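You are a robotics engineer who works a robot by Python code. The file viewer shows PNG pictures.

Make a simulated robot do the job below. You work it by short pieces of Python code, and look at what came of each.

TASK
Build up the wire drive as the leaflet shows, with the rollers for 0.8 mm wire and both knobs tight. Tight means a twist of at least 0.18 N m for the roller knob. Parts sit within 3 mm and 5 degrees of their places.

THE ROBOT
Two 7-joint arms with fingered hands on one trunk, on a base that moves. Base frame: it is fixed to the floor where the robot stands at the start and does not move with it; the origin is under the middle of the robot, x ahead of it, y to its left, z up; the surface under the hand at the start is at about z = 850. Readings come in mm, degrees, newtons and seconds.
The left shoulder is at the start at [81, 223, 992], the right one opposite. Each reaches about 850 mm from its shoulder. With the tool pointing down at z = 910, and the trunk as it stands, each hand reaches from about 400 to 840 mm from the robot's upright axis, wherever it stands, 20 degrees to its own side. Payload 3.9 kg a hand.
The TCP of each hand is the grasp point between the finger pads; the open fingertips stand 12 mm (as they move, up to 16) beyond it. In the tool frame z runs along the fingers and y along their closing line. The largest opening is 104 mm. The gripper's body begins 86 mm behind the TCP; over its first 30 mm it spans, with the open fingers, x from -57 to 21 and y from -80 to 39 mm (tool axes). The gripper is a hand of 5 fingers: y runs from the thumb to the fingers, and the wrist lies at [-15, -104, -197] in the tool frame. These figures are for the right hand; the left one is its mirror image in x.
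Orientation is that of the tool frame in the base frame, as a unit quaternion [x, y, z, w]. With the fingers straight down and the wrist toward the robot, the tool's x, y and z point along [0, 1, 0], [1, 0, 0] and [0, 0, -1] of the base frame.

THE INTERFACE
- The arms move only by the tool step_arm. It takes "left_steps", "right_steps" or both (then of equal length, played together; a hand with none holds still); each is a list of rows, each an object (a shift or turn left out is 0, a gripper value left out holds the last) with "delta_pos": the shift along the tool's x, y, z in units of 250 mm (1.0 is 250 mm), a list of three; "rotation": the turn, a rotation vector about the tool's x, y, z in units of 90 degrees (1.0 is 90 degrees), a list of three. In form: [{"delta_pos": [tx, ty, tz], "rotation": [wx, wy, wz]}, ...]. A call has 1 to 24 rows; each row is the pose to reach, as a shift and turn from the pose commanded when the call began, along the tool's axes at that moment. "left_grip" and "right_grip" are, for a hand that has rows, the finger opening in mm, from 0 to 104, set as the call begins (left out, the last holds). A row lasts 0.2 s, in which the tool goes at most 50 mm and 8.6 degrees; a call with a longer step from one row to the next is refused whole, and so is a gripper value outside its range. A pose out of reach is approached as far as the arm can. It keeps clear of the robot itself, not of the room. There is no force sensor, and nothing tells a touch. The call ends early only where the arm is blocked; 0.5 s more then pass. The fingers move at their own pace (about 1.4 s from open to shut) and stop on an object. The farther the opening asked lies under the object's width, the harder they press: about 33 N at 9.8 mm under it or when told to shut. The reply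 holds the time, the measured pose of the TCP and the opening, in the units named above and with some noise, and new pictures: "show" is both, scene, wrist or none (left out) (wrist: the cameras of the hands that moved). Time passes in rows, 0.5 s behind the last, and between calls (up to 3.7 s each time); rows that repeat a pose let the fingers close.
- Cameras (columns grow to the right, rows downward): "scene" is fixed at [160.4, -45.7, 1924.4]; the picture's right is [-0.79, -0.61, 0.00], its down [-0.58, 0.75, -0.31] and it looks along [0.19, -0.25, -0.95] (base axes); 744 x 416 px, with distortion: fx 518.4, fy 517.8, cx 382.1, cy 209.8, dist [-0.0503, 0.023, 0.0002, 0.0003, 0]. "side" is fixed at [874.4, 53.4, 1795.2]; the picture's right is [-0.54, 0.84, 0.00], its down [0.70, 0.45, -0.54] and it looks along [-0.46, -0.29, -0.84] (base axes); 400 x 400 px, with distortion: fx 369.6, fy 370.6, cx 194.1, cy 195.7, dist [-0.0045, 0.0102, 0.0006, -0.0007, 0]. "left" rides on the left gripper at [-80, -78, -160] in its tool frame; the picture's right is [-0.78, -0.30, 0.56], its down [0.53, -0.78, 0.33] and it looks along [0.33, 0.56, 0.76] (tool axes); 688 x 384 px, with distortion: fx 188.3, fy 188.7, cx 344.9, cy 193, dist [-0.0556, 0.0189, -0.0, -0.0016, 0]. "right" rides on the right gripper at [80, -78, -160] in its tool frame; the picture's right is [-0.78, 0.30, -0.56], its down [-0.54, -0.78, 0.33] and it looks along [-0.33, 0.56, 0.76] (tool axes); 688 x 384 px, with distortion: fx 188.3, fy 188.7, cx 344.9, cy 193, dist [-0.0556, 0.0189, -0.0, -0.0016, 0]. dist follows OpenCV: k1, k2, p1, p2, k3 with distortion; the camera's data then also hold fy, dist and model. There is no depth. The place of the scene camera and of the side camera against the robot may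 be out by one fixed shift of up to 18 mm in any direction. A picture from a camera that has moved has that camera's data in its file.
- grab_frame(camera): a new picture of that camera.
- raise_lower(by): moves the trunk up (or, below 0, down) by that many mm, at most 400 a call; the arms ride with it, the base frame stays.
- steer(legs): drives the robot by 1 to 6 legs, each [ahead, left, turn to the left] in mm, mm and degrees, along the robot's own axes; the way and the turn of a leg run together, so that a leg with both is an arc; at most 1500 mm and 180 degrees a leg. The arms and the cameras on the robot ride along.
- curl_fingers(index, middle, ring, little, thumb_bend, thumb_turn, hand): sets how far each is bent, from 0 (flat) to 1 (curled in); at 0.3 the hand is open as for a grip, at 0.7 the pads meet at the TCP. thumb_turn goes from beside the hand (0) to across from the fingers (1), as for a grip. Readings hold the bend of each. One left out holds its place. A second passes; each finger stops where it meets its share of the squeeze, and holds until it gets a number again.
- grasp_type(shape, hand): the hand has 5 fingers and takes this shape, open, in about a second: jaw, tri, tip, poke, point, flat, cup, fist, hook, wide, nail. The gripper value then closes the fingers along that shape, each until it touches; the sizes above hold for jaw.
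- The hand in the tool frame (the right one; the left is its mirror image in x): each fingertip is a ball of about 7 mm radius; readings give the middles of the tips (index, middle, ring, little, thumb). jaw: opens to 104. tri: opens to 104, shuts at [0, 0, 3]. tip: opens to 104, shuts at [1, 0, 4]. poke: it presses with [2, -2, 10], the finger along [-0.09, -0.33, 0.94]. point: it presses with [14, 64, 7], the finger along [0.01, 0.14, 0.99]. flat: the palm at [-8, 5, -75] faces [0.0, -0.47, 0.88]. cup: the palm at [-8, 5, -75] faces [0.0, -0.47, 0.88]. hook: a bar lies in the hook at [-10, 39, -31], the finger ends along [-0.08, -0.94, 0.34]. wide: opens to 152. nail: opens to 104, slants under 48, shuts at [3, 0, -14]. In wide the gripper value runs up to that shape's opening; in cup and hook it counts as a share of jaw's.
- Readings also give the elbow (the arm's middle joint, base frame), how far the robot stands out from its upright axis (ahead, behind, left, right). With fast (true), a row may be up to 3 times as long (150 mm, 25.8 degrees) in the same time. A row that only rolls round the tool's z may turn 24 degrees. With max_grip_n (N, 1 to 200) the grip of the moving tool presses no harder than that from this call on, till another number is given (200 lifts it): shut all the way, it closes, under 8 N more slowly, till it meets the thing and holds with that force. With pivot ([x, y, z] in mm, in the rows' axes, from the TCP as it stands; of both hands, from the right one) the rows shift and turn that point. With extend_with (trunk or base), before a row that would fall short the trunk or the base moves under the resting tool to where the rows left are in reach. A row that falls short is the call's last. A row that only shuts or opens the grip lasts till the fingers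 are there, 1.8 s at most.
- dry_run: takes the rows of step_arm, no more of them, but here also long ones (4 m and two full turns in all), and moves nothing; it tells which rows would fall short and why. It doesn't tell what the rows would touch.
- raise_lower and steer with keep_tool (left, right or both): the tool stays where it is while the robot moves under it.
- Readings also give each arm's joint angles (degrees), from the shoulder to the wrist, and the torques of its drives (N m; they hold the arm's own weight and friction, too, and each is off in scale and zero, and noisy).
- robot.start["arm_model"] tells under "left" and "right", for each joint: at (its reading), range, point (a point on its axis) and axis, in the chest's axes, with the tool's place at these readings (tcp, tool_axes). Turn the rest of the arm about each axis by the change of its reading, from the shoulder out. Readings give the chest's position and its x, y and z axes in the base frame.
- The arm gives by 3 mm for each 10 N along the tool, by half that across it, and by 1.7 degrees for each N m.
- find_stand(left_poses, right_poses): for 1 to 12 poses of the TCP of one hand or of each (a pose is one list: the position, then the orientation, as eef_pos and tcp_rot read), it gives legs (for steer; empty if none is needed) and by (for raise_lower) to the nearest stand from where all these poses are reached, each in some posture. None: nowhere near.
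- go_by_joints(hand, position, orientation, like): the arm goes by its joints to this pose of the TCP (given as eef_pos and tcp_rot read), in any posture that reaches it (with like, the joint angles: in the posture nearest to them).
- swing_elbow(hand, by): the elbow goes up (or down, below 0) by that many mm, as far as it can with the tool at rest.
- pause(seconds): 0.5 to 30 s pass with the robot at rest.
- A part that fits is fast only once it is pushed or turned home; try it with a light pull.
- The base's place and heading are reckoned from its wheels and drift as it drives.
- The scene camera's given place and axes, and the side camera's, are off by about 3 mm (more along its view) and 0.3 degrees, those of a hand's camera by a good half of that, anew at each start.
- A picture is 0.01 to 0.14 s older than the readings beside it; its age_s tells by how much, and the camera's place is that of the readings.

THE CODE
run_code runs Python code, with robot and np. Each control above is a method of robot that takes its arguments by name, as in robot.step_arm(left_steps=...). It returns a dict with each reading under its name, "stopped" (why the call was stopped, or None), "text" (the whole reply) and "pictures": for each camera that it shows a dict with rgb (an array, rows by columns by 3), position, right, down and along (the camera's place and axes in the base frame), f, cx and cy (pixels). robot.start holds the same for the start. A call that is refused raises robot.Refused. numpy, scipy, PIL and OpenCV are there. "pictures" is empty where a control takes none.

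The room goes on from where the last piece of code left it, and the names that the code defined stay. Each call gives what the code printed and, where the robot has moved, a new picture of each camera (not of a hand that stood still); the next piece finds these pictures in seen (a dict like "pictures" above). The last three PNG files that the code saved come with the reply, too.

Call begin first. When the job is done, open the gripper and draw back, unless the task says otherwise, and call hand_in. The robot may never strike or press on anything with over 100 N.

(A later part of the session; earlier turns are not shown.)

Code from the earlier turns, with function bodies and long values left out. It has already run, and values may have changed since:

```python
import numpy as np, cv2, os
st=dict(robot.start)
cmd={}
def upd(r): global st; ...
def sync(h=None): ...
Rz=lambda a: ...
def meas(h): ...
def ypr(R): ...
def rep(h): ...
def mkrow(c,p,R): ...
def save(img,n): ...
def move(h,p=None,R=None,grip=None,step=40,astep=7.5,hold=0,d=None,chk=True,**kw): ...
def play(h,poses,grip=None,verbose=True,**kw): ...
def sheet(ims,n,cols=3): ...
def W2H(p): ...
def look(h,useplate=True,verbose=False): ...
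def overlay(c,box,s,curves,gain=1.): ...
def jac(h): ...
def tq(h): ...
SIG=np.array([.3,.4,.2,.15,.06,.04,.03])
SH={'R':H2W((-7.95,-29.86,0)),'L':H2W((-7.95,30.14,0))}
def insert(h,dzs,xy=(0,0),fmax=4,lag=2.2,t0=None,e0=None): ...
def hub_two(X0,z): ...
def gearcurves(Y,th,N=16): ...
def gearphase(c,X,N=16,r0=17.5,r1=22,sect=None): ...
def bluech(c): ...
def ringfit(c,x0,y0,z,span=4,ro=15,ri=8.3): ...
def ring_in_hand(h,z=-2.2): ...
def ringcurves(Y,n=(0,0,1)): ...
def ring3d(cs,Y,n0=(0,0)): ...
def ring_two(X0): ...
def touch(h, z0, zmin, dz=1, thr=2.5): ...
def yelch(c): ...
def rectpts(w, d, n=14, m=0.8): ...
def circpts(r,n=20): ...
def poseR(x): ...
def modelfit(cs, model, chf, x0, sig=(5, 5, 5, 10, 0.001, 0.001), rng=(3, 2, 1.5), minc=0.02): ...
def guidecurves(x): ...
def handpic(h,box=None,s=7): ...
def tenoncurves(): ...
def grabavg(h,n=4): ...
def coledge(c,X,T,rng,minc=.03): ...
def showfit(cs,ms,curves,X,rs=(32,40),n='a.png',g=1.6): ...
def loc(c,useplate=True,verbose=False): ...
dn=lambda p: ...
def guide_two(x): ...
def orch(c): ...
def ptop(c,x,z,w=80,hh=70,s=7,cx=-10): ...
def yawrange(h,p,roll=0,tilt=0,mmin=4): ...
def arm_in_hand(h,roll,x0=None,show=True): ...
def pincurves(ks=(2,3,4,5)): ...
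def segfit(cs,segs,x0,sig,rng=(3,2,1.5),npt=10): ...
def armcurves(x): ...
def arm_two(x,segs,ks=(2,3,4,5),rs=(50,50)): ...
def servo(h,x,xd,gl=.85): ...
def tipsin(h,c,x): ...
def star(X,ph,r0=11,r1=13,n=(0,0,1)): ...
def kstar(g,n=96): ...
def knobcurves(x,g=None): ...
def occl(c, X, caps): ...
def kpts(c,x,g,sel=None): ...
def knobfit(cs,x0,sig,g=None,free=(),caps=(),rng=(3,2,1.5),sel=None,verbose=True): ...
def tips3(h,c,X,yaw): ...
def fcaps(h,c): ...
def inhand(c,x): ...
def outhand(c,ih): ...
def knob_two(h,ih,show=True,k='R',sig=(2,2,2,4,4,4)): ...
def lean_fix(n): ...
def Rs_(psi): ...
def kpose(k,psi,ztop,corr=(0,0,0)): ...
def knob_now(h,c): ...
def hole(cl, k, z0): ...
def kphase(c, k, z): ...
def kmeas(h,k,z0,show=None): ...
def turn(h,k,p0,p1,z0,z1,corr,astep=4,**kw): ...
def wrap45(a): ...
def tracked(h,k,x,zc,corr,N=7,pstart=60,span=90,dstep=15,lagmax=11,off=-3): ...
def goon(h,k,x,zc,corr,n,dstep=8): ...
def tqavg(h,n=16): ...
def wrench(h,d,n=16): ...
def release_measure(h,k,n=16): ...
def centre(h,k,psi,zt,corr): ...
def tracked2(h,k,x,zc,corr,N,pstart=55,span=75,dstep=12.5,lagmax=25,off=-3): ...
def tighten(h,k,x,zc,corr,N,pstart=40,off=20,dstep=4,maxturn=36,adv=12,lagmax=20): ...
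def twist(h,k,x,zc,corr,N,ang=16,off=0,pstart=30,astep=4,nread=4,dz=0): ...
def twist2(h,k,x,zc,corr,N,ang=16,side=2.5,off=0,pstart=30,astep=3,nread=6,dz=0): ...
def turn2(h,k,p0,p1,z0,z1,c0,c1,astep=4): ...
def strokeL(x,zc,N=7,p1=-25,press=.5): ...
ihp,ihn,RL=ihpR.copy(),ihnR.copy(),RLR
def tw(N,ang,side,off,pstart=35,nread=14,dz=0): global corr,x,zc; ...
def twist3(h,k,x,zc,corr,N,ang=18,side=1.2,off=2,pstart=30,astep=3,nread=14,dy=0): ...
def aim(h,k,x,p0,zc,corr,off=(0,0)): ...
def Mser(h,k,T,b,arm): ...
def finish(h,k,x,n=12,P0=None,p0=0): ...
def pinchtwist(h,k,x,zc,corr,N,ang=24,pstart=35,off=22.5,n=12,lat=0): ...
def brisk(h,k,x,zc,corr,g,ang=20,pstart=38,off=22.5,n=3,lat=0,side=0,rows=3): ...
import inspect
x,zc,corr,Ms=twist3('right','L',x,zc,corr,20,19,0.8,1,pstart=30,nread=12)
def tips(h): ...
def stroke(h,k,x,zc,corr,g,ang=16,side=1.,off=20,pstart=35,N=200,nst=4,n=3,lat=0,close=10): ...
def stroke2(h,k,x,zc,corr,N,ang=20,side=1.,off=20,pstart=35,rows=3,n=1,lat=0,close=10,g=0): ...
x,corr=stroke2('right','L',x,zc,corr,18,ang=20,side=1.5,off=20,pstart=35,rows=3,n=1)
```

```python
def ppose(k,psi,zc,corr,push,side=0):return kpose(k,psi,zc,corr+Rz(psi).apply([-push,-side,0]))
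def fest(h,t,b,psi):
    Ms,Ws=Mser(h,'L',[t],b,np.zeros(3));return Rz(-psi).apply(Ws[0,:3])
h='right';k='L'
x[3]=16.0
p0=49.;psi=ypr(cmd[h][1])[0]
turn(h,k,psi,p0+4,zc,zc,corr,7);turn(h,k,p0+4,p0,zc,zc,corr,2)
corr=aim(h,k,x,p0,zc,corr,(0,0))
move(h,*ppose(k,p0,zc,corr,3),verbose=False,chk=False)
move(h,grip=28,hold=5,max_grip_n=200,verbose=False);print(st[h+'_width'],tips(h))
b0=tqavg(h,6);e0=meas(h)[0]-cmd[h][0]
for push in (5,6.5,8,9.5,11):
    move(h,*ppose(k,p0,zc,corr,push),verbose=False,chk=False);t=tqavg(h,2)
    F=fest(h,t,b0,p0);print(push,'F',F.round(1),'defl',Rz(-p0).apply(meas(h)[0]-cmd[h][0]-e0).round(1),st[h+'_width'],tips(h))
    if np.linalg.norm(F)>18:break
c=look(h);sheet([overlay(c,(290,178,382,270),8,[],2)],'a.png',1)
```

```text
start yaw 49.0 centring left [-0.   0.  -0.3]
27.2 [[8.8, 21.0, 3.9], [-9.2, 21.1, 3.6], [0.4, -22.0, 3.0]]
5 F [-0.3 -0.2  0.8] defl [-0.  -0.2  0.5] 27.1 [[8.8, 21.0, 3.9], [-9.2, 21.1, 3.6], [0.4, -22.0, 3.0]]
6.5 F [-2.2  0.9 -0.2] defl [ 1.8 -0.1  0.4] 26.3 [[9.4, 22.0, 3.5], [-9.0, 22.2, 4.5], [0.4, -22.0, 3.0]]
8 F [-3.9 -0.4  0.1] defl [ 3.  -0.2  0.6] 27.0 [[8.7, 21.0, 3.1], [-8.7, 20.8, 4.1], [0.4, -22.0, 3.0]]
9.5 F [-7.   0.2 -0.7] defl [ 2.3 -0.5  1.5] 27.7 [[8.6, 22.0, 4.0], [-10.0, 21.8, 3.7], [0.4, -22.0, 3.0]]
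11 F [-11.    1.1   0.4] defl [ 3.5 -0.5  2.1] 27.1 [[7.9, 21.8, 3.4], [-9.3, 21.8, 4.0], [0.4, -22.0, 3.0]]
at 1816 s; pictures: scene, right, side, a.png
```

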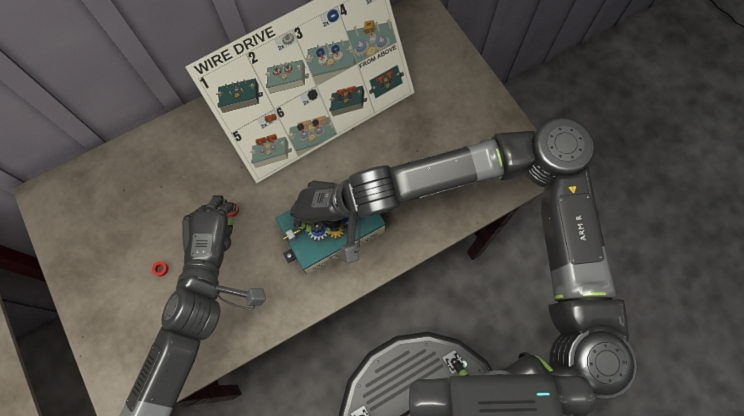

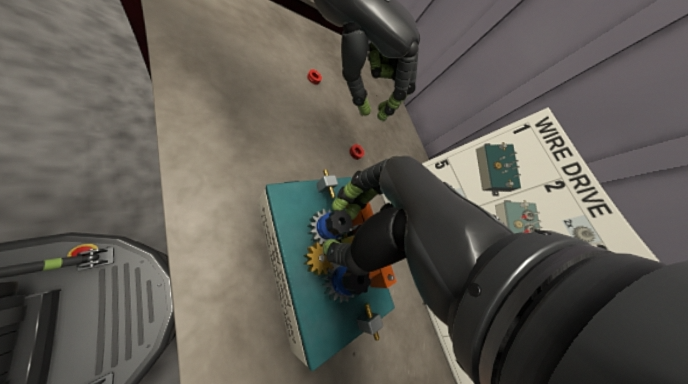

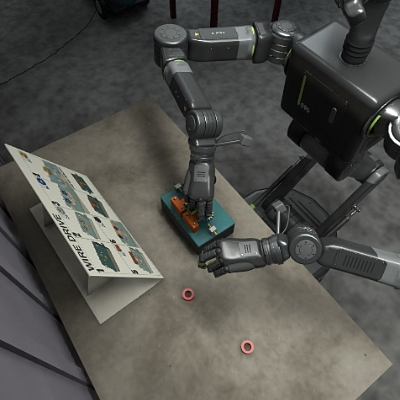

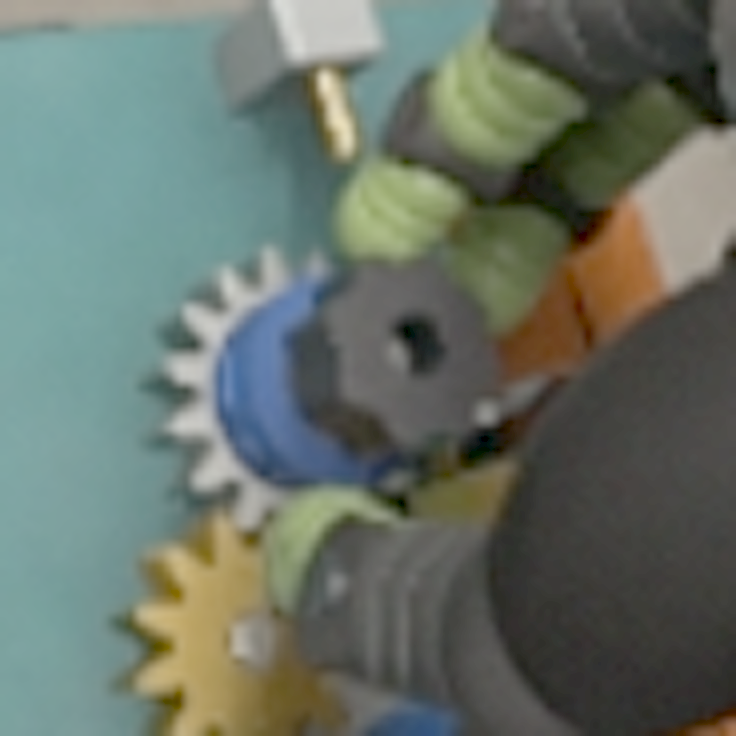

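```python
S=dict(psi=p0,push=11.,side=0.,dz=0.)
def goS(n=2):
    move(h,*ppose(k,S['psi'],zc+S['dz'],corr,S['push'],S['side']),verbose=False,chk=False)
    T=[tq(h)];P=[meas(h)[0]]
    for i in range(n-1):upd(robot.pause(seconds=.5));T.append(tq(h));P.append(meas(h)[0])
    d=Rz(-S['psi']).apply(np.mean(P,0)-e0-kpose(k,S['psi'],zc,corr)[0]);t=np.mean(T,0)
    return d,t
LOG=[]
for push,dz in ((13,-2),(15,-2.8),(17,-3.5)):
    S['push']=push;S['dz']=dz;d,t=goS(3);F=fest(h,t,b0,p0);LOG.append((dict(S),d,t))
    print(push,'F',F.round(1),'pos',d.round(1),st[h+'_width'],tips(h))
    if np.linalg.norm(F)>21:break
c=look(h);cl=look('left');sheet([overlay(c,(290,178,382,270),8,[],2)],'a.png',1)
xx=x.copy();showfit([c,cl],[[],[]],knobcurves(xx),xx[:3]-[0,0,12],(40,50),g=2,n='b.png') if False else None
```

```text
13 F [-14.7   0.5  -1.1] pos [-7.8 -1.   1. ] 26.7 [[9.2, 22.0, 4.2], [-9.3, 21.8, 4.0], [0.4, -22.0, 3.0]]
15 F [-18.8   2.   -2.5] pos [-8.9 -0.3 -0.6] 26.8 [[9.1, 22.5, 4.3], [-8.5, 21.8, 4.8], [0.4, -22.0, 3.0]]
17 F [-23.8   1.6  -1.5] pos [-9.2 -0.1 -0.5] 27.6 [[9.1, 22.5, 4.3], [-8.4, 22.5, 4.0], [0.4, -22.0, 3.0]]
at 1821 s; pictures: scene, side, a.png
```

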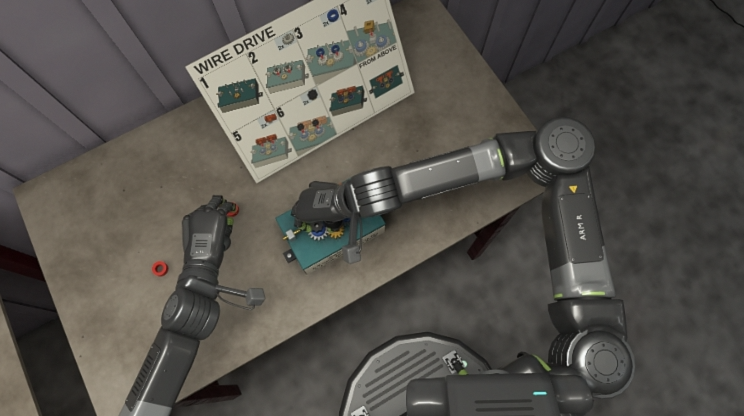

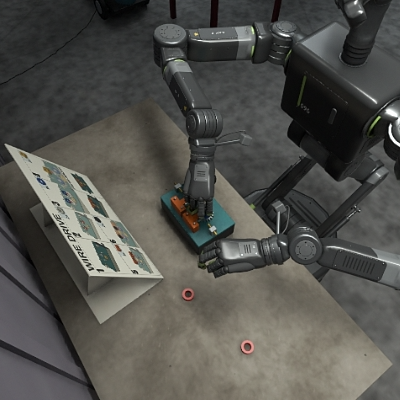

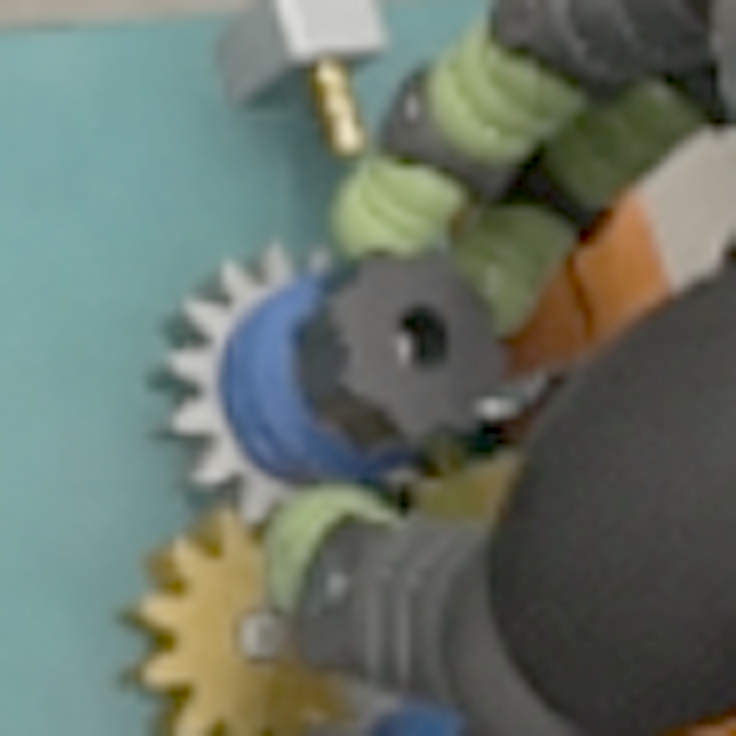

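```python
def rollS(steps,n=2):
    L=[]
    for psi,side in steps:
        S['psi']=psi;S['side']=side;d,t=goS(n);L.append((dict(S),d,t))
        print(round(psi,1),'side',side,'pos',d.round(1),tips(h)[:2],t[4:].round(2))
        if abs(d[1])>5 or d[2]>2 or d[0]<-13:print('off, stop');break
    return L
L1=rollS([(p0-4*i,min(3,1.*i)) for i in range(1,12)])
def relS(L,nb=4):
    # back off, then replay the path with open fingers for the baselines
    last=dict(S);S.update(push=3,side=0,dz=0);move(h,*ppose(k,S['psi'],zc,corr,3,0),verbose=False,chk=False)
    move(h,*ppose(k,S['psi'],zc,corr,0,0),grip=40,hold=3,verbose=False,chk=False)
    x2,c,cl=kmeas(h,k,42.9,'b.png');print('==> advanced',round(-wrap45(x2[3]-x[3]),1));return x2
x=relS(L1)
```

```text
45.0 side 1.0 pos [-8.9 -0.3 -0.8] [[9.1, 22.5, 4.3], [-7.8, 22.9, 3.9]] [ 2.18 -3.6  -0.31]
41.0 side 2.0 pos [-8.9 -0.4 -0.7] [[8.6, 21.6, 4.2], [-9.1, 22.2, 3.7]] [ 1.99 -4.07 -0.38]
37.0 side 3 pos [-8.7  0.5  0.4] [[7.8, 22.0, 3.3], [-9.1, 22.2, 3.7]] [ 1.86 -4.42 -0.45]
33.0 side 3 pos [-6.3  0.5 -0.1] [[9.0, 19.7, 4.3], [-6.4, 21.9, 4.5]] [ 2.32 -4.43 -0.43]
29.0 side 3 pos [-8.4  1.1  1.5] [[8.2, 19.8, 4.0], [-11.1, 21.7, 4.9]] [ 2.57 -4.3  -0.48]
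25.0 side 3 pos [-6.6 -0.4  0.2] [[8.7, 20.4, 3.7], [-7.5, 21.2, 3.4]] [ 3.32 -3.42 -0.44]
21.0 side 3 pos [-7.3 -1.  -0.6] [[7.4, 21.4, 4.1], [-6.8, 21.6, 3.8]] [ 3.66 -3.6  -0.46]
17.0 side 3 pos [-11.3  -1.7  -0.6] [[8.8, 26.5, 5.0], [-10.2, -0.4, -7.1]] [ 1.87 -1.65 -0.27]
13.0 side 3 pos [-16.6  -6.    2.2] [[21.7, 21.2, 4.5], [-9.7, 11.9, -2.3]] [-0.12  0.65  0.2 ]
off, stop
right t 1832.0 pos [468.57  25.22 955.1 ] ytr [13.05 -0.28  1.44] err [-12.68  -7.63   3.25] [-0.12  0.26  0.06] w 22.5 q [102.  21. -94. 109.  61. -77.  80.] stop None
Traceback (most recent call last):
  File "code175", line 14, in <module>
    x=relS(L1)
  File "code175", line 11, in relS
    last=dict(S);S.update(push=3,side=0,dz=0);move(h,*ppose(k,S['psi'],zc,corr,3,0),verbose=False,chk=False)
                                              ~~~~^^^^^^^^^^^^^^^^^^^^^^^^^^^^^^^^^^^^^^^^^^^^^^^^^^^^^^^^^^
  File "code13", line 30, in move
    return play(h,ps,grip,**kw)
  File "code16", line 15, in play
    rep(h);sync(h);raise Short(str(r['stopped'])+str(extra))
                   ^^^^^^^^^^^^^^^^^^^^^^^^^^^^^^^^^^^^^^^^^
Short: None[]
at 1832 s; pictures: scene, right, left, side
```

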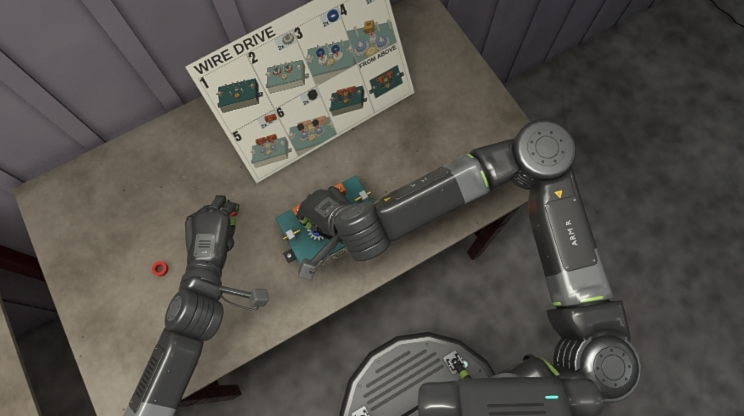

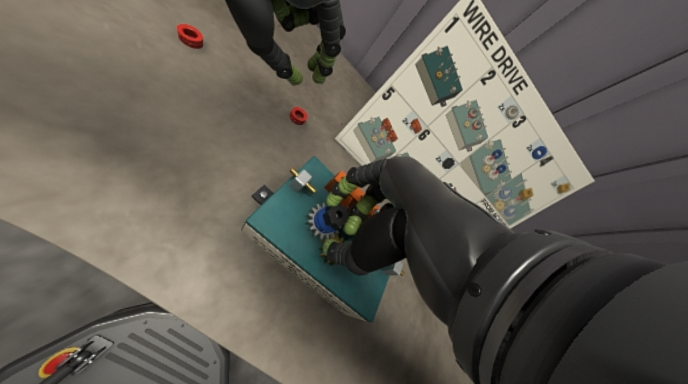

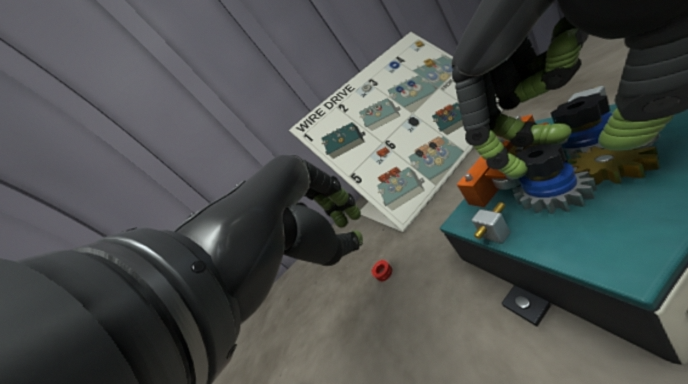

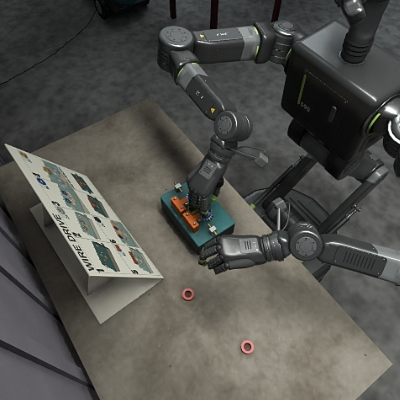

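```python
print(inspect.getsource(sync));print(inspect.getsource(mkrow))
tgt=ppose(k,S['psi'],zc,corr,3,0);print('target',tgt[0],'cmd',cmd[h][0],'meas',meas(h)[0],S)
print(st['text'] if 'text' in st else '')
c=look(h);cl=look('left')
sheet([overlay(c,(290,168,400,278),7,[],2),overlay(cl,(470,90,670,240),4.5,[],2)],'a.png',2)
for s_,d,t in L1:print(s_,t.round(2))
```

```text
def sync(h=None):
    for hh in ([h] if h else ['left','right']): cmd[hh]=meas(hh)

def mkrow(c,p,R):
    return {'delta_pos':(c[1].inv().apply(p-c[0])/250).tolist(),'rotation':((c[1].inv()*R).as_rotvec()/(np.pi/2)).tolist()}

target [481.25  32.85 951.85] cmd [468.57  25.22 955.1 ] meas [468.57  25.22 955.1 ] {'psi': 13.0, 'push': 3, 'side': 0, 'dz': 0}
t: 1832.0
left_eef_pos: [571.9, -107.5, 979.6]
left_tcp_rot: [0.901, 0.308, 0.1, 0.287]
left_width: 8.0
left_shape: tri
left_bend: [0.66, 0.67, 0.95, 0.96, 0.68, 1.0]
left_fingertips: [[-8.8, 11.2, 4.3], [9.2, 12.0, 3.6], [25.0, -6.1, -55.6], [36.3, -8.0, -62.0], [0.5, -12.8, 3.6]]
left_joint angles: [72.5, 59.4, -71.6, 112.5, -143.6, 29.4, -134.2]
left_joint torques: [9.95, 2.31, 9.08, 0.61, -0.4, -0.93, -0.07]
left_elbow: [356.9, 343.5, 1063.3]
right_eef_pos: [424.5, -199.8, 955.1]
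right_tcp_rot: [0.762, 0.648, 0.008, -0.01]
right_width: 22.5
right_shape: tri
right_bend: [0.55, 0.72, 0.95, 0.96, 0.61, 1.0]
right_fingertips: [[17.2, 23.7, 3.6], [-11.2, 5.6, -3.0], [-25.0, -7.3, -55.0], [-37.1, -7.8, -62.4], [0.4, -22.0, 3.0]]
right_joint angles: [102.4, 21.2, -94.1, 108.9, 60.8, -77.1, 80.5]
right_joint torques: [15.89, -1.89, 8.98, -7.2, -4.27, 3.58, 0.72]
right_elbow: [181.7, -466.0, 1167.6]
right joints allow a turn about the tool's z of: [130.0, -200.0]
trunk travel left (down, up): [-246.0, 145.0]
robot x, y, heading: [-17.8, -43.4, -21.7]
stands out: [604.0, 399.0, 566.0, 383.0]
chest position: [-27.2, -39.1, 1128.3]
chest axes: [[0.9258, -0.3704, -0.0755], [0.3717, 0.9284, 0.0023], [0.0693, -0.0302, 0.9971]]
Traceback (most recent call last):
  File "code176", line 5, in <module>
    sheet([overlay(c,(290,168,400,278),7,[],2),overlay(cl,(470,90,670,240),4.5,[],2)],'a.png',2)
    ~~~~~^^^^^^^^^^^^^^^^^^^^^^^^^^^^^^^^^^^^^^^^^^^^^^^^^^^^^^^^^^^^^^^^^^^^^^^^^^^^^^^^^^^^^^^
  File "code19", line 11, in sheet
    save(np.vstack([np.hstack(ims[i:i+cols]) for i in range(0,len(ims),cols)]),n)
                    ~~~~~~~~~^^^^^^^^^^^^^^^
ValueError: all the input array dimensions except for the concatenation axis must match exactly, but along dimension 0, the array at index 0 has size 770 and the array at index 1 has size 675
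at 1833 s; pictures: none, as the robot has not moved
```

```python
save(overlay(c,(290,168,400,278),8,[],2),'a.png');save(overlay(cl,(470,90,670,240),5.5,[],2),'b.png')
for s_,d,t in L1:print(s_,t.round(2))
print(b0.round(2))
```

```text
{'psi': 45.0, 'push': 17, 'side': 1.0, 'dz': -3.5} [12.37  4.53  2.61  3.1   2.18 -3.6  -0.31]
{'psi': 41.0, 'push': 17, 'side': 2.0, 'dz': -3.5} [12.98  6.1   2.1   2.74  1.99 -4.07 -0.38]
{'psi': 37.0, 'push': 17, 'side': 3, 'dz': -3.5} [12.98  6.51  1.72  2.12  1.86 -4.42 -0.45]
{'psi': 33.0, 'push': 17, 'side': 3, 'dz': -3.5} [13.34  5.98  1.74  2.68  2.32 -4.43 -0.43]
{'psi': 29.0, 'push': 17, 'side': 3, 'dz': -3.5} [12.7   6.74  2.03  3.14  2.57 -4.3  -0.48]
{'psi': 25.0, 'push': 17, 'side': 3, 'dz': -3.5} [12.14  3.12  2.57  5.14  3.32 -3.42 -0.44]
{'psi': 21.0, 'push': 17, 'side': 3, 'dz': -3.5} [11.83  3.42  1.86  5.21  3.66 -3.6  -0.46]
{'psi': 17.0, 'push': 17, 'side': 3, 'dz': -3.5} [12.64  1.42  3.53  2.12  1.87 -1.65 -0.27]
{'psi': 13.0, 'push': 17, 'side': 3, 'dz': -3.5} [10.76 -1.12  3.92 -1.33 -0.12  0.65  0.2 ]
[16.65  0.3   7.88 -0.64 -0.34  0.61  0.02]
at 1833 s; pictures: a.png, b.png
```

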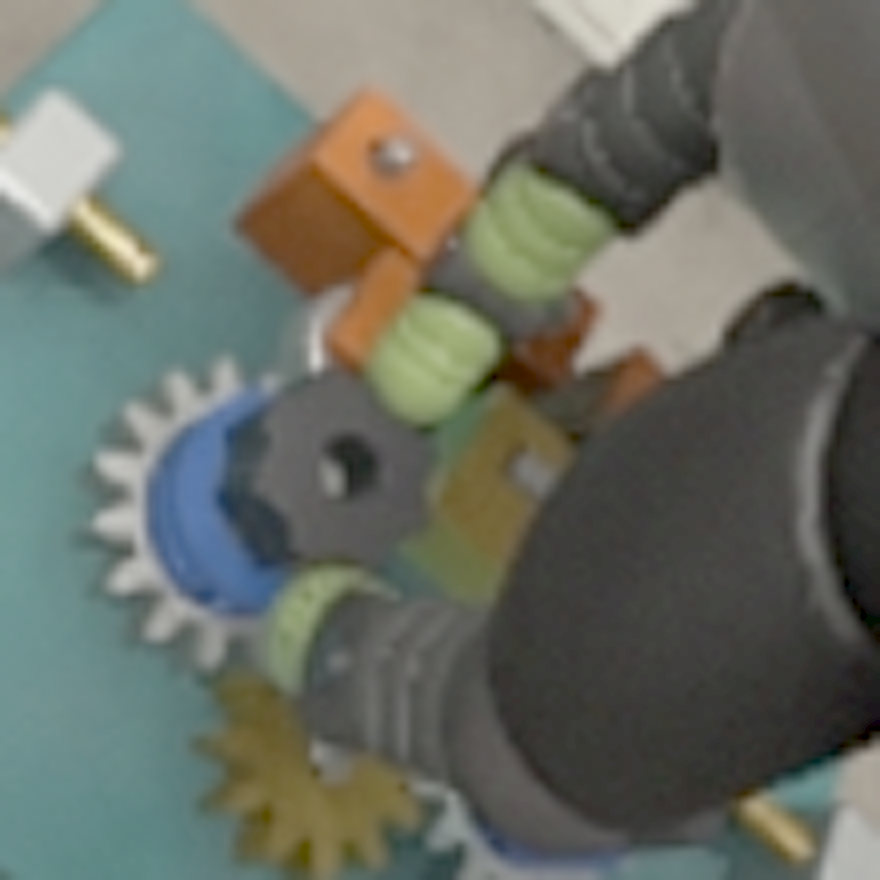

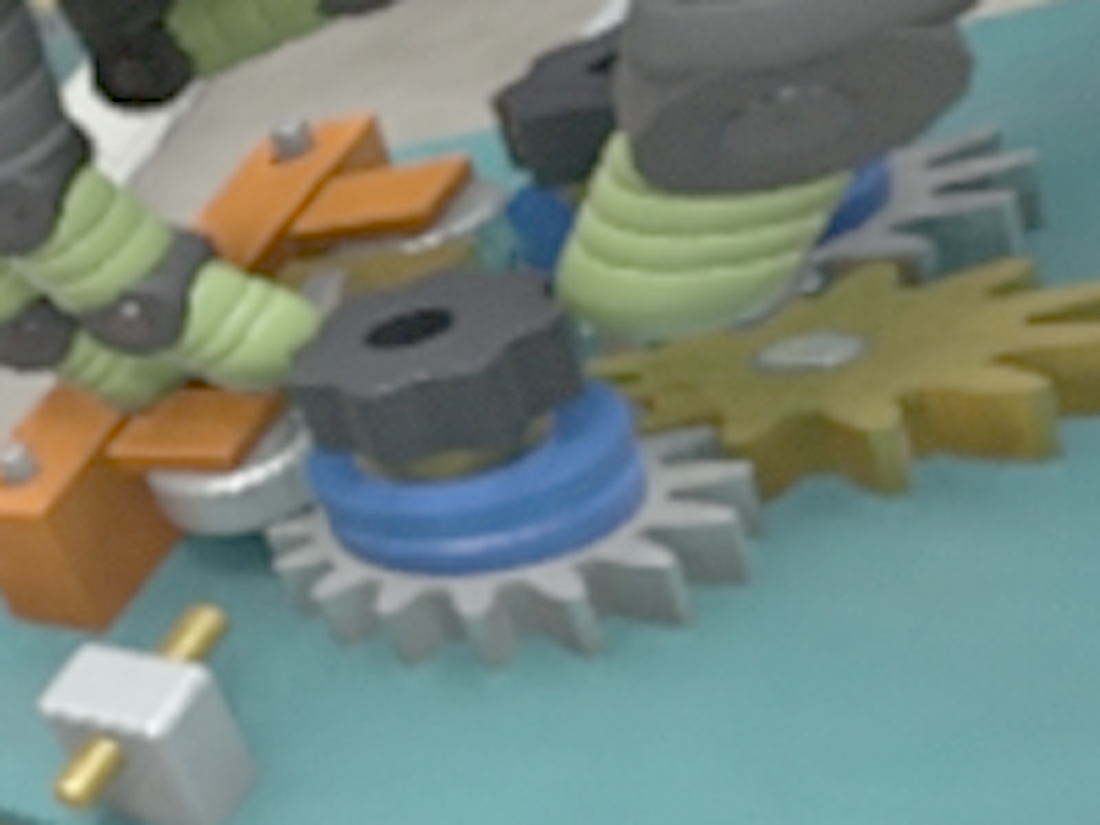

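```python
r=upd(robot.step_arm(right_steps=[{'delta_pos':[0,0,0],'rotation':[0,0,0]}]*6,right_grip=44))
print(r['stopped'],'meas',meas(h)[0],'target',tgt[0],st[h+'_width'],st[h+'_fingertips'],tq(h))
upd(robot.pause(seconds=1));print('meas',meas(h)[0],ypr(meas(h)[1]),st[h+'_width'],st[h+'_fingertips'],tq(h))
```

```text
None meas [481.41  35.03 950.4 ] target [481.25  32.85 951.85] 44.3 [[9.0, 28.5, 3.8], [-9.5, 29.7, 3.9], [-25.0, -7.3, -55.0], [-37.1, -7.8, -62.4], [-0.2, -30.8, 3.0]] [15.86  0.81  7.76 -0.88 -0.74  0.17  0.06]
meas [481.59  35.1  950.4 ] [12.81  0.16  1.97] 44.3 [[9.0, 28.5, 3.8], [-9.5, 29.7, 3.9], [-25.0, -7.3, -55.0], [-37.1, -7.8, -62.4], [-0.2, -30.8, 3.0]] [16.53  0.77  7.58 -0.95 -0.76  0.12  0.01]
at 1836 s; pictures: scene, right, left, side
```

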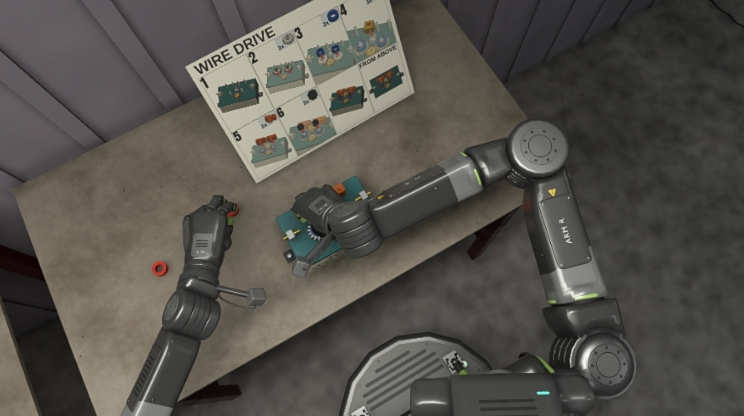

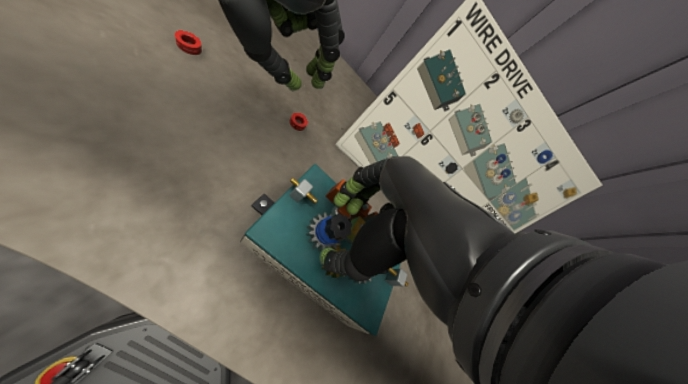

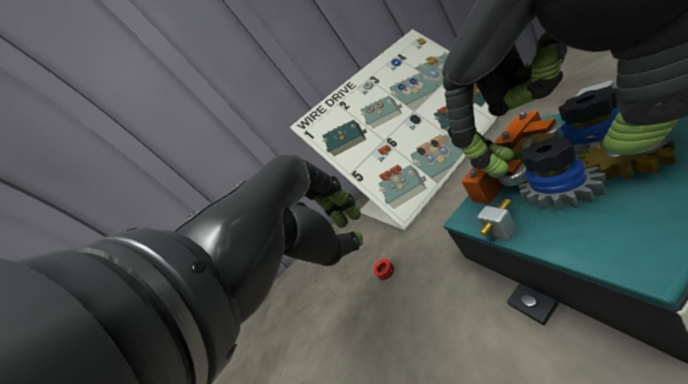

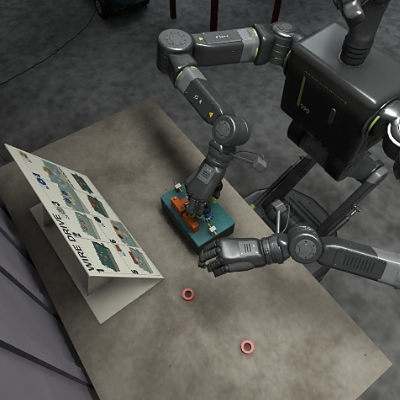

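```python
cmd[h]=(tgt[0].copy(),tgt[1]);upd(robot.pause(seconds=1));rep('right');rep('left');print('e0',e0)
print(st['robot x, y, heading'],st['chest position'])
move(h,*ppose(k,S['psi'],zc+1,corr,0,0),verbose=True,chk=False)
x2,c,cl=kmeas(h,k,42.9,'b.png');print('advanced',wrap45(x[3]-x2[3]))
save(overlay(cl,(450,80,680,240),5,[],2),'a.png')
```

```text
right t 1836.7 pos [481.5   35.07 950.4 ] ytr [12.81  0.16  1.97] err [ 0.25  2.21 -1.45] [ 0.49 -0.05 -0.2 ] w 44.3 q [102.  21. -94. 108.  60. -76.  81.] stop None
left t 1836.7 pos [574.1  170.32 977.1 ] ytr [-29.75  35.31  -0.08] err [-0.9   0.32  2.1 ] [-0.22 -0.23  0.25] w 8.0 q [  72.   60.  -71.  113. -144.   30. -134.] stop None
e0 [-1.32  0.57 -0.55]
[-17.3, -43.3, -21.7] [-20.2, -37.0, 1129.3]
right t 1837.3 pos [483.42  33.8  952.2 ] ytr [12.81  0.    1.95] err [-0.75  0.27 -0.65] [ 0.44  0.1  -0.19] w 44.3 q [102.  21. -94. 107.  60. -76.  80.] stop None
knob L H [-7.44 29.84 42.29] phase 3.6 rel -9.2 lean [-1.5  2.6] cost 0.3 hand [-7.1 30.7 44.1] 12.8 w 44.3
advanced 12.392335727063724
at 1837 s; pictures: scene, side, b.png, a.png
```

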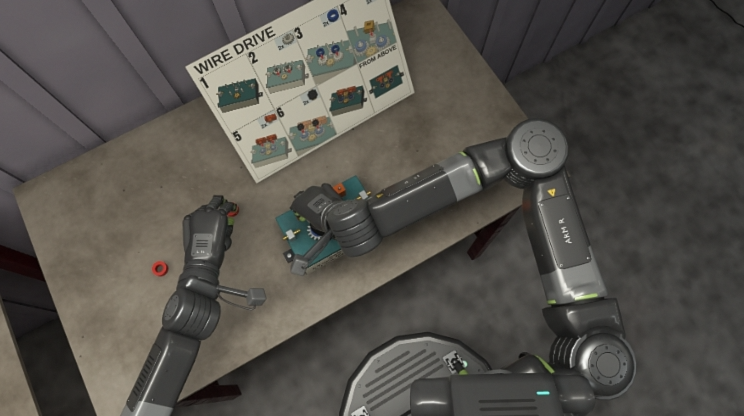

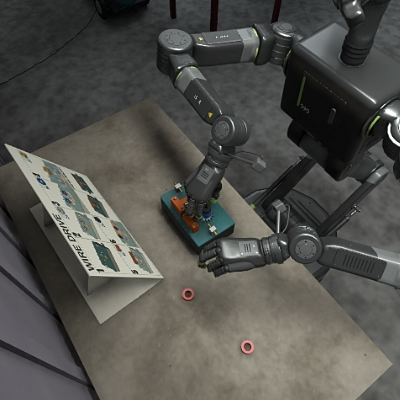

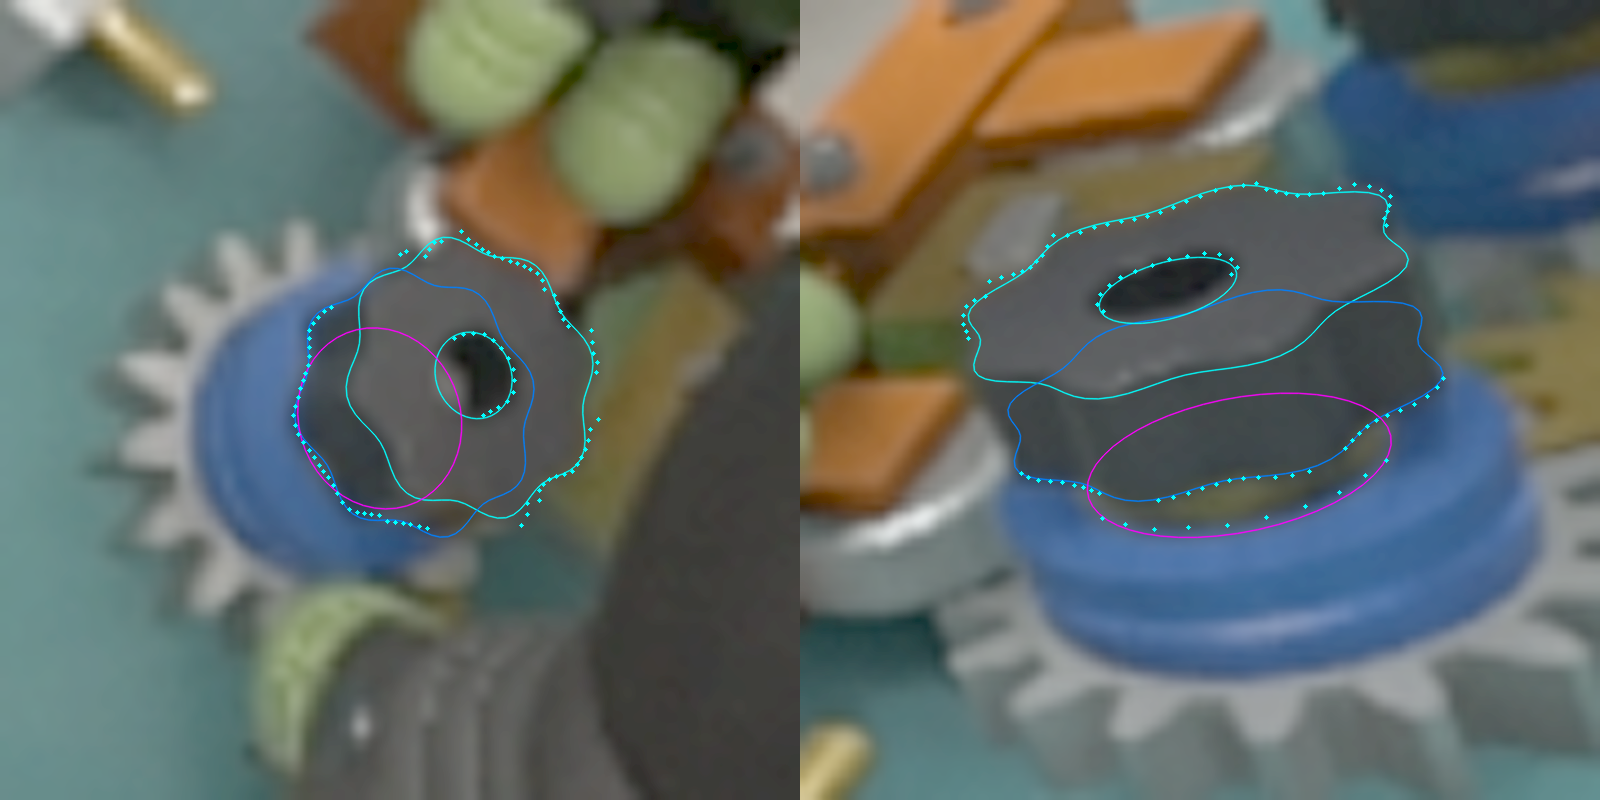

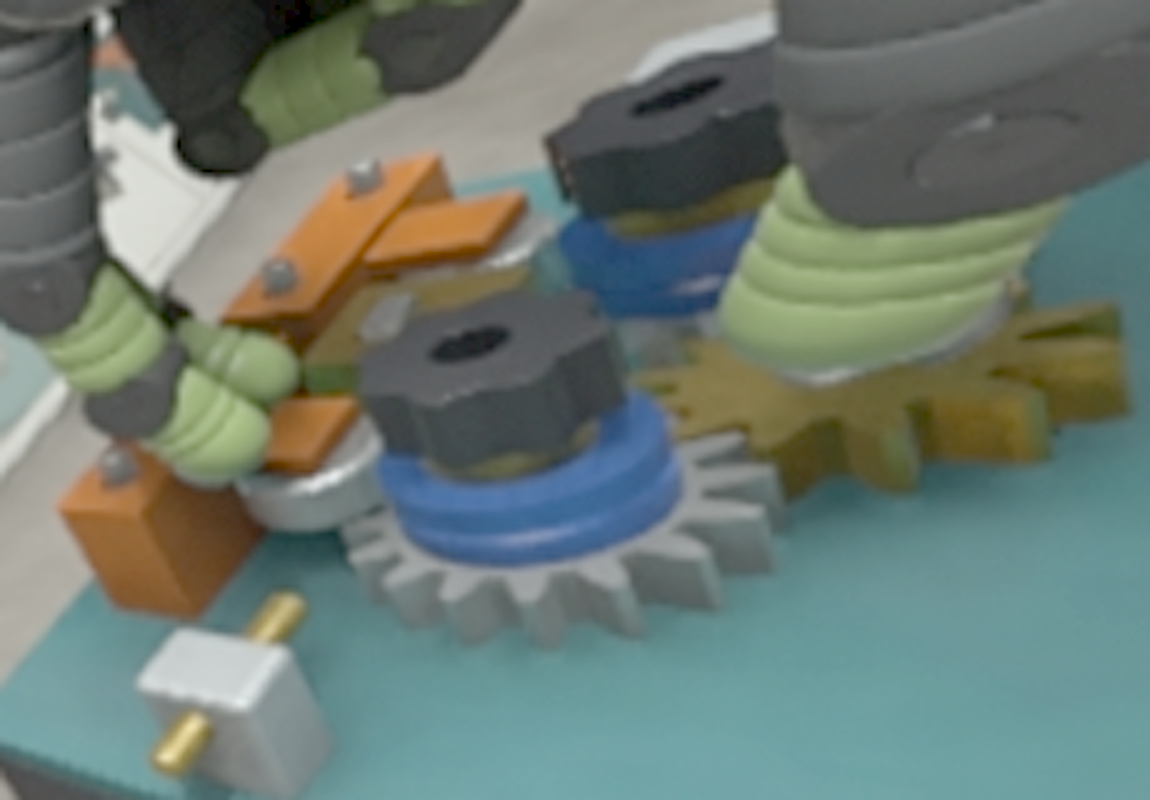

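```python
x=x2
turn(h,k,13,53,zc+1,zc+1,corr,7)
move(h,grip=48,hold=2,verbose=False)
LL=[LOG[-1]]+L1[:7];B=[]
move(h,*ppose(k,53,zc+1,corr,8,0),verbose=False,chk=False)
for s_,d,t in LL:
    move(h,*ppose(k,s_['psi'],zc+1,corr,8,0),verbose=False,chk=False);b=tqavg(h,5);J=jac(h)
    P=kpose(k,s_['psi'],zc,corr)[0]+e0+Rz(s_['psi']).apply(d);arm=(P-np.r_[SH[k][:2],0])/1000
    Ms,Ws=Mser(h,k,[t],b,arm);w2=np.linalg.lstsq(J.T/SIG[:,None],(t-b)/SIG,rcond=None)[0]
    B.append((b,J,arm));print(s_['psi'],'F',Rz(-s_['psi']).apply(Ws[0,:3]).round(1),'M',Rz(-s_['psi']).apply(Ws[0,3:]).round(2),'twist',Ms.round(2),'free M',Rz(-s_['psi']).apply(w2[3:]).round(2),'arm',Rz(-s_['psi']).apply(arm*1000)[:2].round(1))
move(h,*ppose(k,s_['psi'],zc+1,corr,0,0),verbose=False,chk=False)
```

```text
49.0 F [-23.8   2.   -1.7] M [-0.02 -0.07 -0.05] twist [0.03] free M [-0.   -0.27 -0.06] arm [-7.8  1.3]
45.0 F [-25.6  -2.   -1.3] M [0.11 0.11 0.01] twist [-0.05] free M [0.15 0.29 0.06] arm [-7.6  1.2]
41.0 F [-27.4  -5.7  -1.4] M [ 0.03 -0.09 -0.15] twist [0.08] free M [ 0.13 -0.33 -0.13] arm [-7.6  1.1]
37.0 F [-26.4  -9.2  -1.2] M [-0.01  0.05 -0.21] twist [0.09] free M [-0.04  0.13 -0.22] arm [-7.5  2.1]
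33.0 F [-28.1  -9.9   0.1] M [-0.05  0.05 -0.31] twist [0.2] free M [-0.13  0.17 -0.34] arm [-5.1  2.1]
29.0 F [-28.5 -12.2   0.4] M [ 0.2  -0.03 -0.16] twist [-0.01] free M [ 0.5  -0.26 -0.02] arm [-7.3  2.7]
25.0 F [-28.1  -7.8  -0.1] M [-0.04  0.03 -0.23] twist [0.15] free M [-0.11  0.1  -0.25] arm [-5.5  1.2]
21.0 F [-29.4 -10.3  -0.8] M [ 0.02 -0.08 -0.28] twist [0.2] free M [ 0.14 -0.23 -0.23] arm [-6.2  0.6]
at 1866 s; pictures: scene, right, side
```

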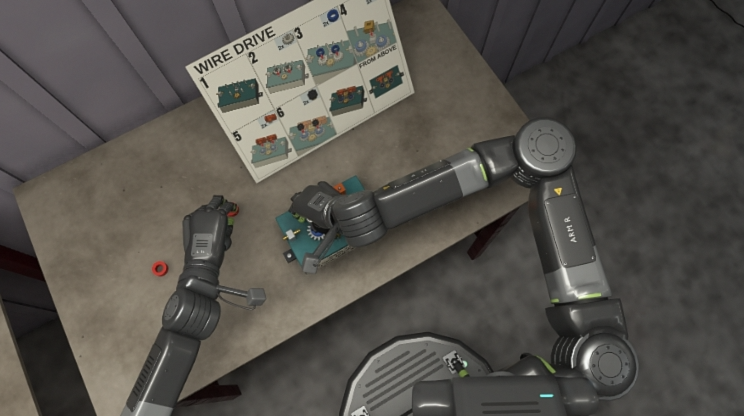

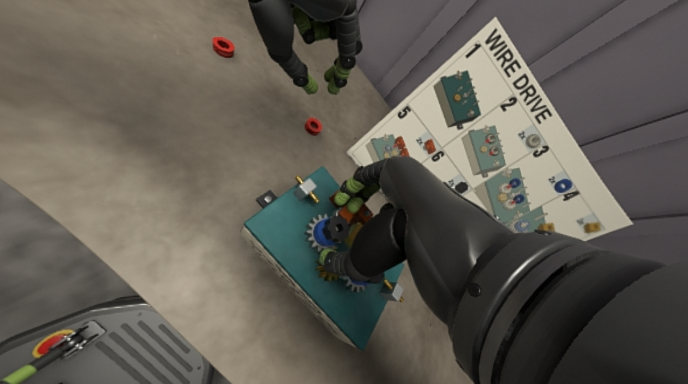

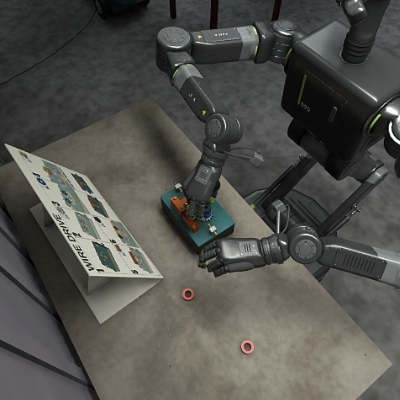

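```python
psi=ypr(cmd[h][1])[0]
move(h,*kpose(k,psi,zc+28,corr),step=10,verbose=False)
move(h,grip=38,hold=3,max_grip_n=22,verbose=False);print(st['right_bend'],st['right_fingertips'])
for m in (0.57,0.62,0.655):
    r=upd(robot.curl_fingers(index=0.54,middle=m,thumb_bend=m,hand='right'));print(m,st['right_bend'],st['right_width'],st['right_shape'],st['right_fingertips'])
r=upd(robot.curl_fingers(index=0.54,middle=.57,thumb_bend=.57,hand='right'));print(r['text'])
```

```text
[0.55, 0.56, 0.95, 0.96, 0.56, 1.0] [[8.4, 26.2, 3.6], [-9.1, 25.7, 3.5], [-25.0, -7.3, -55.0], [-35.6, -7.2, -61.6], [0.5, -27.0, 3.4]]
0.57 [0.54, 0.57, 0.95, 0.96, 0.56, 1.0] 39.1 fingers [[6.6, 27.9, 4.2], [-11.1, 24.7, 3.6], [-25.0, -7.3, -55.0], [-35.6, -7.2, -61.6], [0.2, -25.8, 2.6]]
0.62 [0.54, 0.62, 0.95, 0.96, 0.6, 1.0] 31.7 fingers [[6.6, 27.9, 4.2], [-10.7, 18.2, 3.3], [-25.0, -7.3, -55.0], [-35.6, -7.2, -61.6], [1.1, -18.9, 3.1]]
0.655 [0.54, 0.65, 0.95, 0.96, 0.64, 1.0] 27.9 fingers [[6.6, 27.9, 4.2], [-11.0, 13.8, 3.0], [-25.0, -7.3, -55.0], [-35.6, -7.2, -61.6], [0.9, -15.1, 3.8]]
t: 1871.4
left_eef_pos: [576.7, -105.1, 977.5]
left_tcp_rot: [0.901, 0.31, 0.098, 0.287]
left_width: 8.0
left_shape: tri
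left_bend: [0.66, 0.67, 0.95, 0.96, 0.68, 1.0]
left_fingertips: [[-8.8, 11.2, 4.3], [9.2, 12.0, 3.6], [25.0, -6.1, -55.6], [36.3, -8.0, -62.0], [0.5, -12.8, 3.6]]
left_joint angles: [71.9, 59.4, -71.5, 112.6, -144.3, 29.2, -133.8]
left_joint torques: [9.6, 2.95, 9.57, 0.78, -0.57, -0.87, -0.03]
left_elbow: [357.9, 343.5, 1069.4]
right_eef_pos: [441.1, -197.5, 979.0]
right_tcp_rot: [0.714, 0.7, 0.01, -0.014]
right_width: 38.3
right_shape: fingers
right_bend: [0.54, 0.57, 0.95, 0.96, 0.57, 1.0]
right_fingertips: [[6.6, 27.9, 4.2], [-10.3, 25.3, 2.6], [-25.0, -7.3, -55.0], [-35.6, -7.2, -61.6], [0.2, -26.3, 4.0]]
right_joint angles: [104.2, 22.9, -92.4, 106.4, 65.8, -71.6, 69.2]
right_joint torques: [16.74, 0.46, 7.54, -1.32, -0.67, 0.27, 0.05]
right_elbow: [175.9, -475.2, 1181.4]
trunk travel left (down, up): [-246.0, 145.0]
robot x, y, heading: [-17.3, -43.3, -21.7]
stands out: [608.0, 395.0, 570.0, 389.0]
chest position: [-22.2, -37.3, 1131.3]
chest axes: [[0.9258, -0.3698, -0.0779], [0.3709, 0.9287, -0.0011], [0.0727, -0.0279, 0.997]]
at 1871 s; pictures: scene, right, side
```

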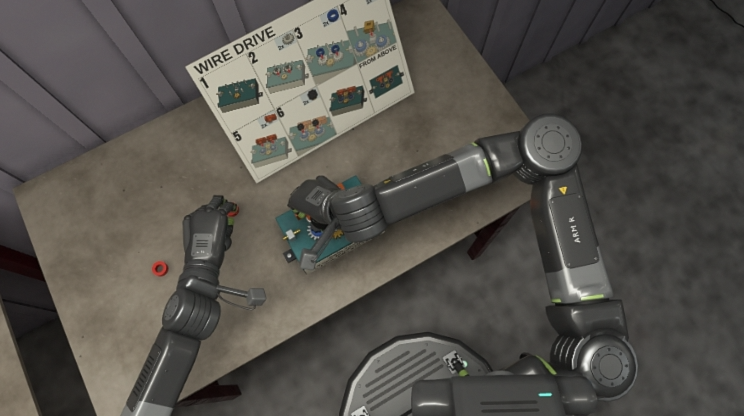

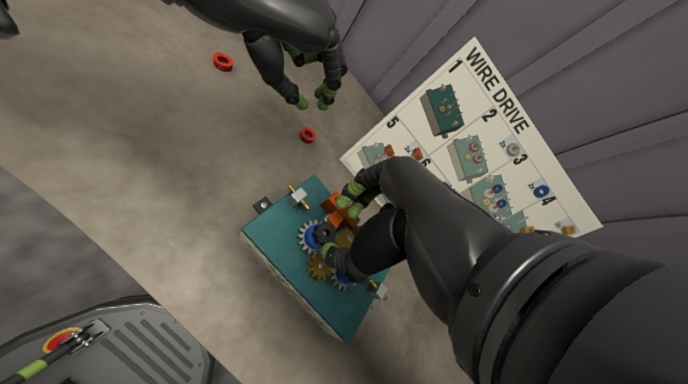

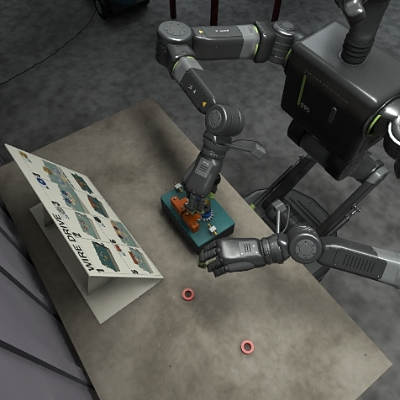

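```python
ihp0=ihp.copy();ihp=np.array([-4.5,-.5,-.7])
def curl(m,t=None,i=.54):
    upd(robot.curl_fingers(index=i,middle=m,thumb_bend=m if t is None else t,hand='right'))
def mt():return [st['right_fingertips'][j] for j in(1,4)]
p0=35+wrap45(x[3]-7-35);psi=ypr(cmd[h][1])[0];print(p0)
turn(h,k,psi,p0+4,zc+28,zc+12,corr,7);turn(h,k,p0+4,p0,zc+12,zc+6,corr,2)
c=look(h);print(knob_now(h,c)[0],W2H(x[:3]))
move(h,*kpose(k,p0,zc,corr),step=4,verbose=False,chk=False)
zc=42.2;move(h,*kpose(k,p0,zc,corr),verbose=False,chk=False)
corr=aim(h,k,x,p0,zc,corr,(0,0))
x,c,cl=kmeas(h,k,42.9,'b.png');print(mt())
```

```text
41.607664272936276
[-7.59 29.88 49.03] [-7.44 29.84 42.29]
start yaw 41.6 centring left [ 0.1 -0.1  0.3]
knob L H [-7.51 30.28 42.7 ] phase 4.2 rel 7.7 lean [-1.9  3. ] cost 0.33 hand [-7.4 30.  41.9] 41.5 w 38.3
[[-10.3, 25.3, 2.6], [0.2, -26.3, 4.0]]
at 1875 s; pictures: scene, right, side, b.png
```

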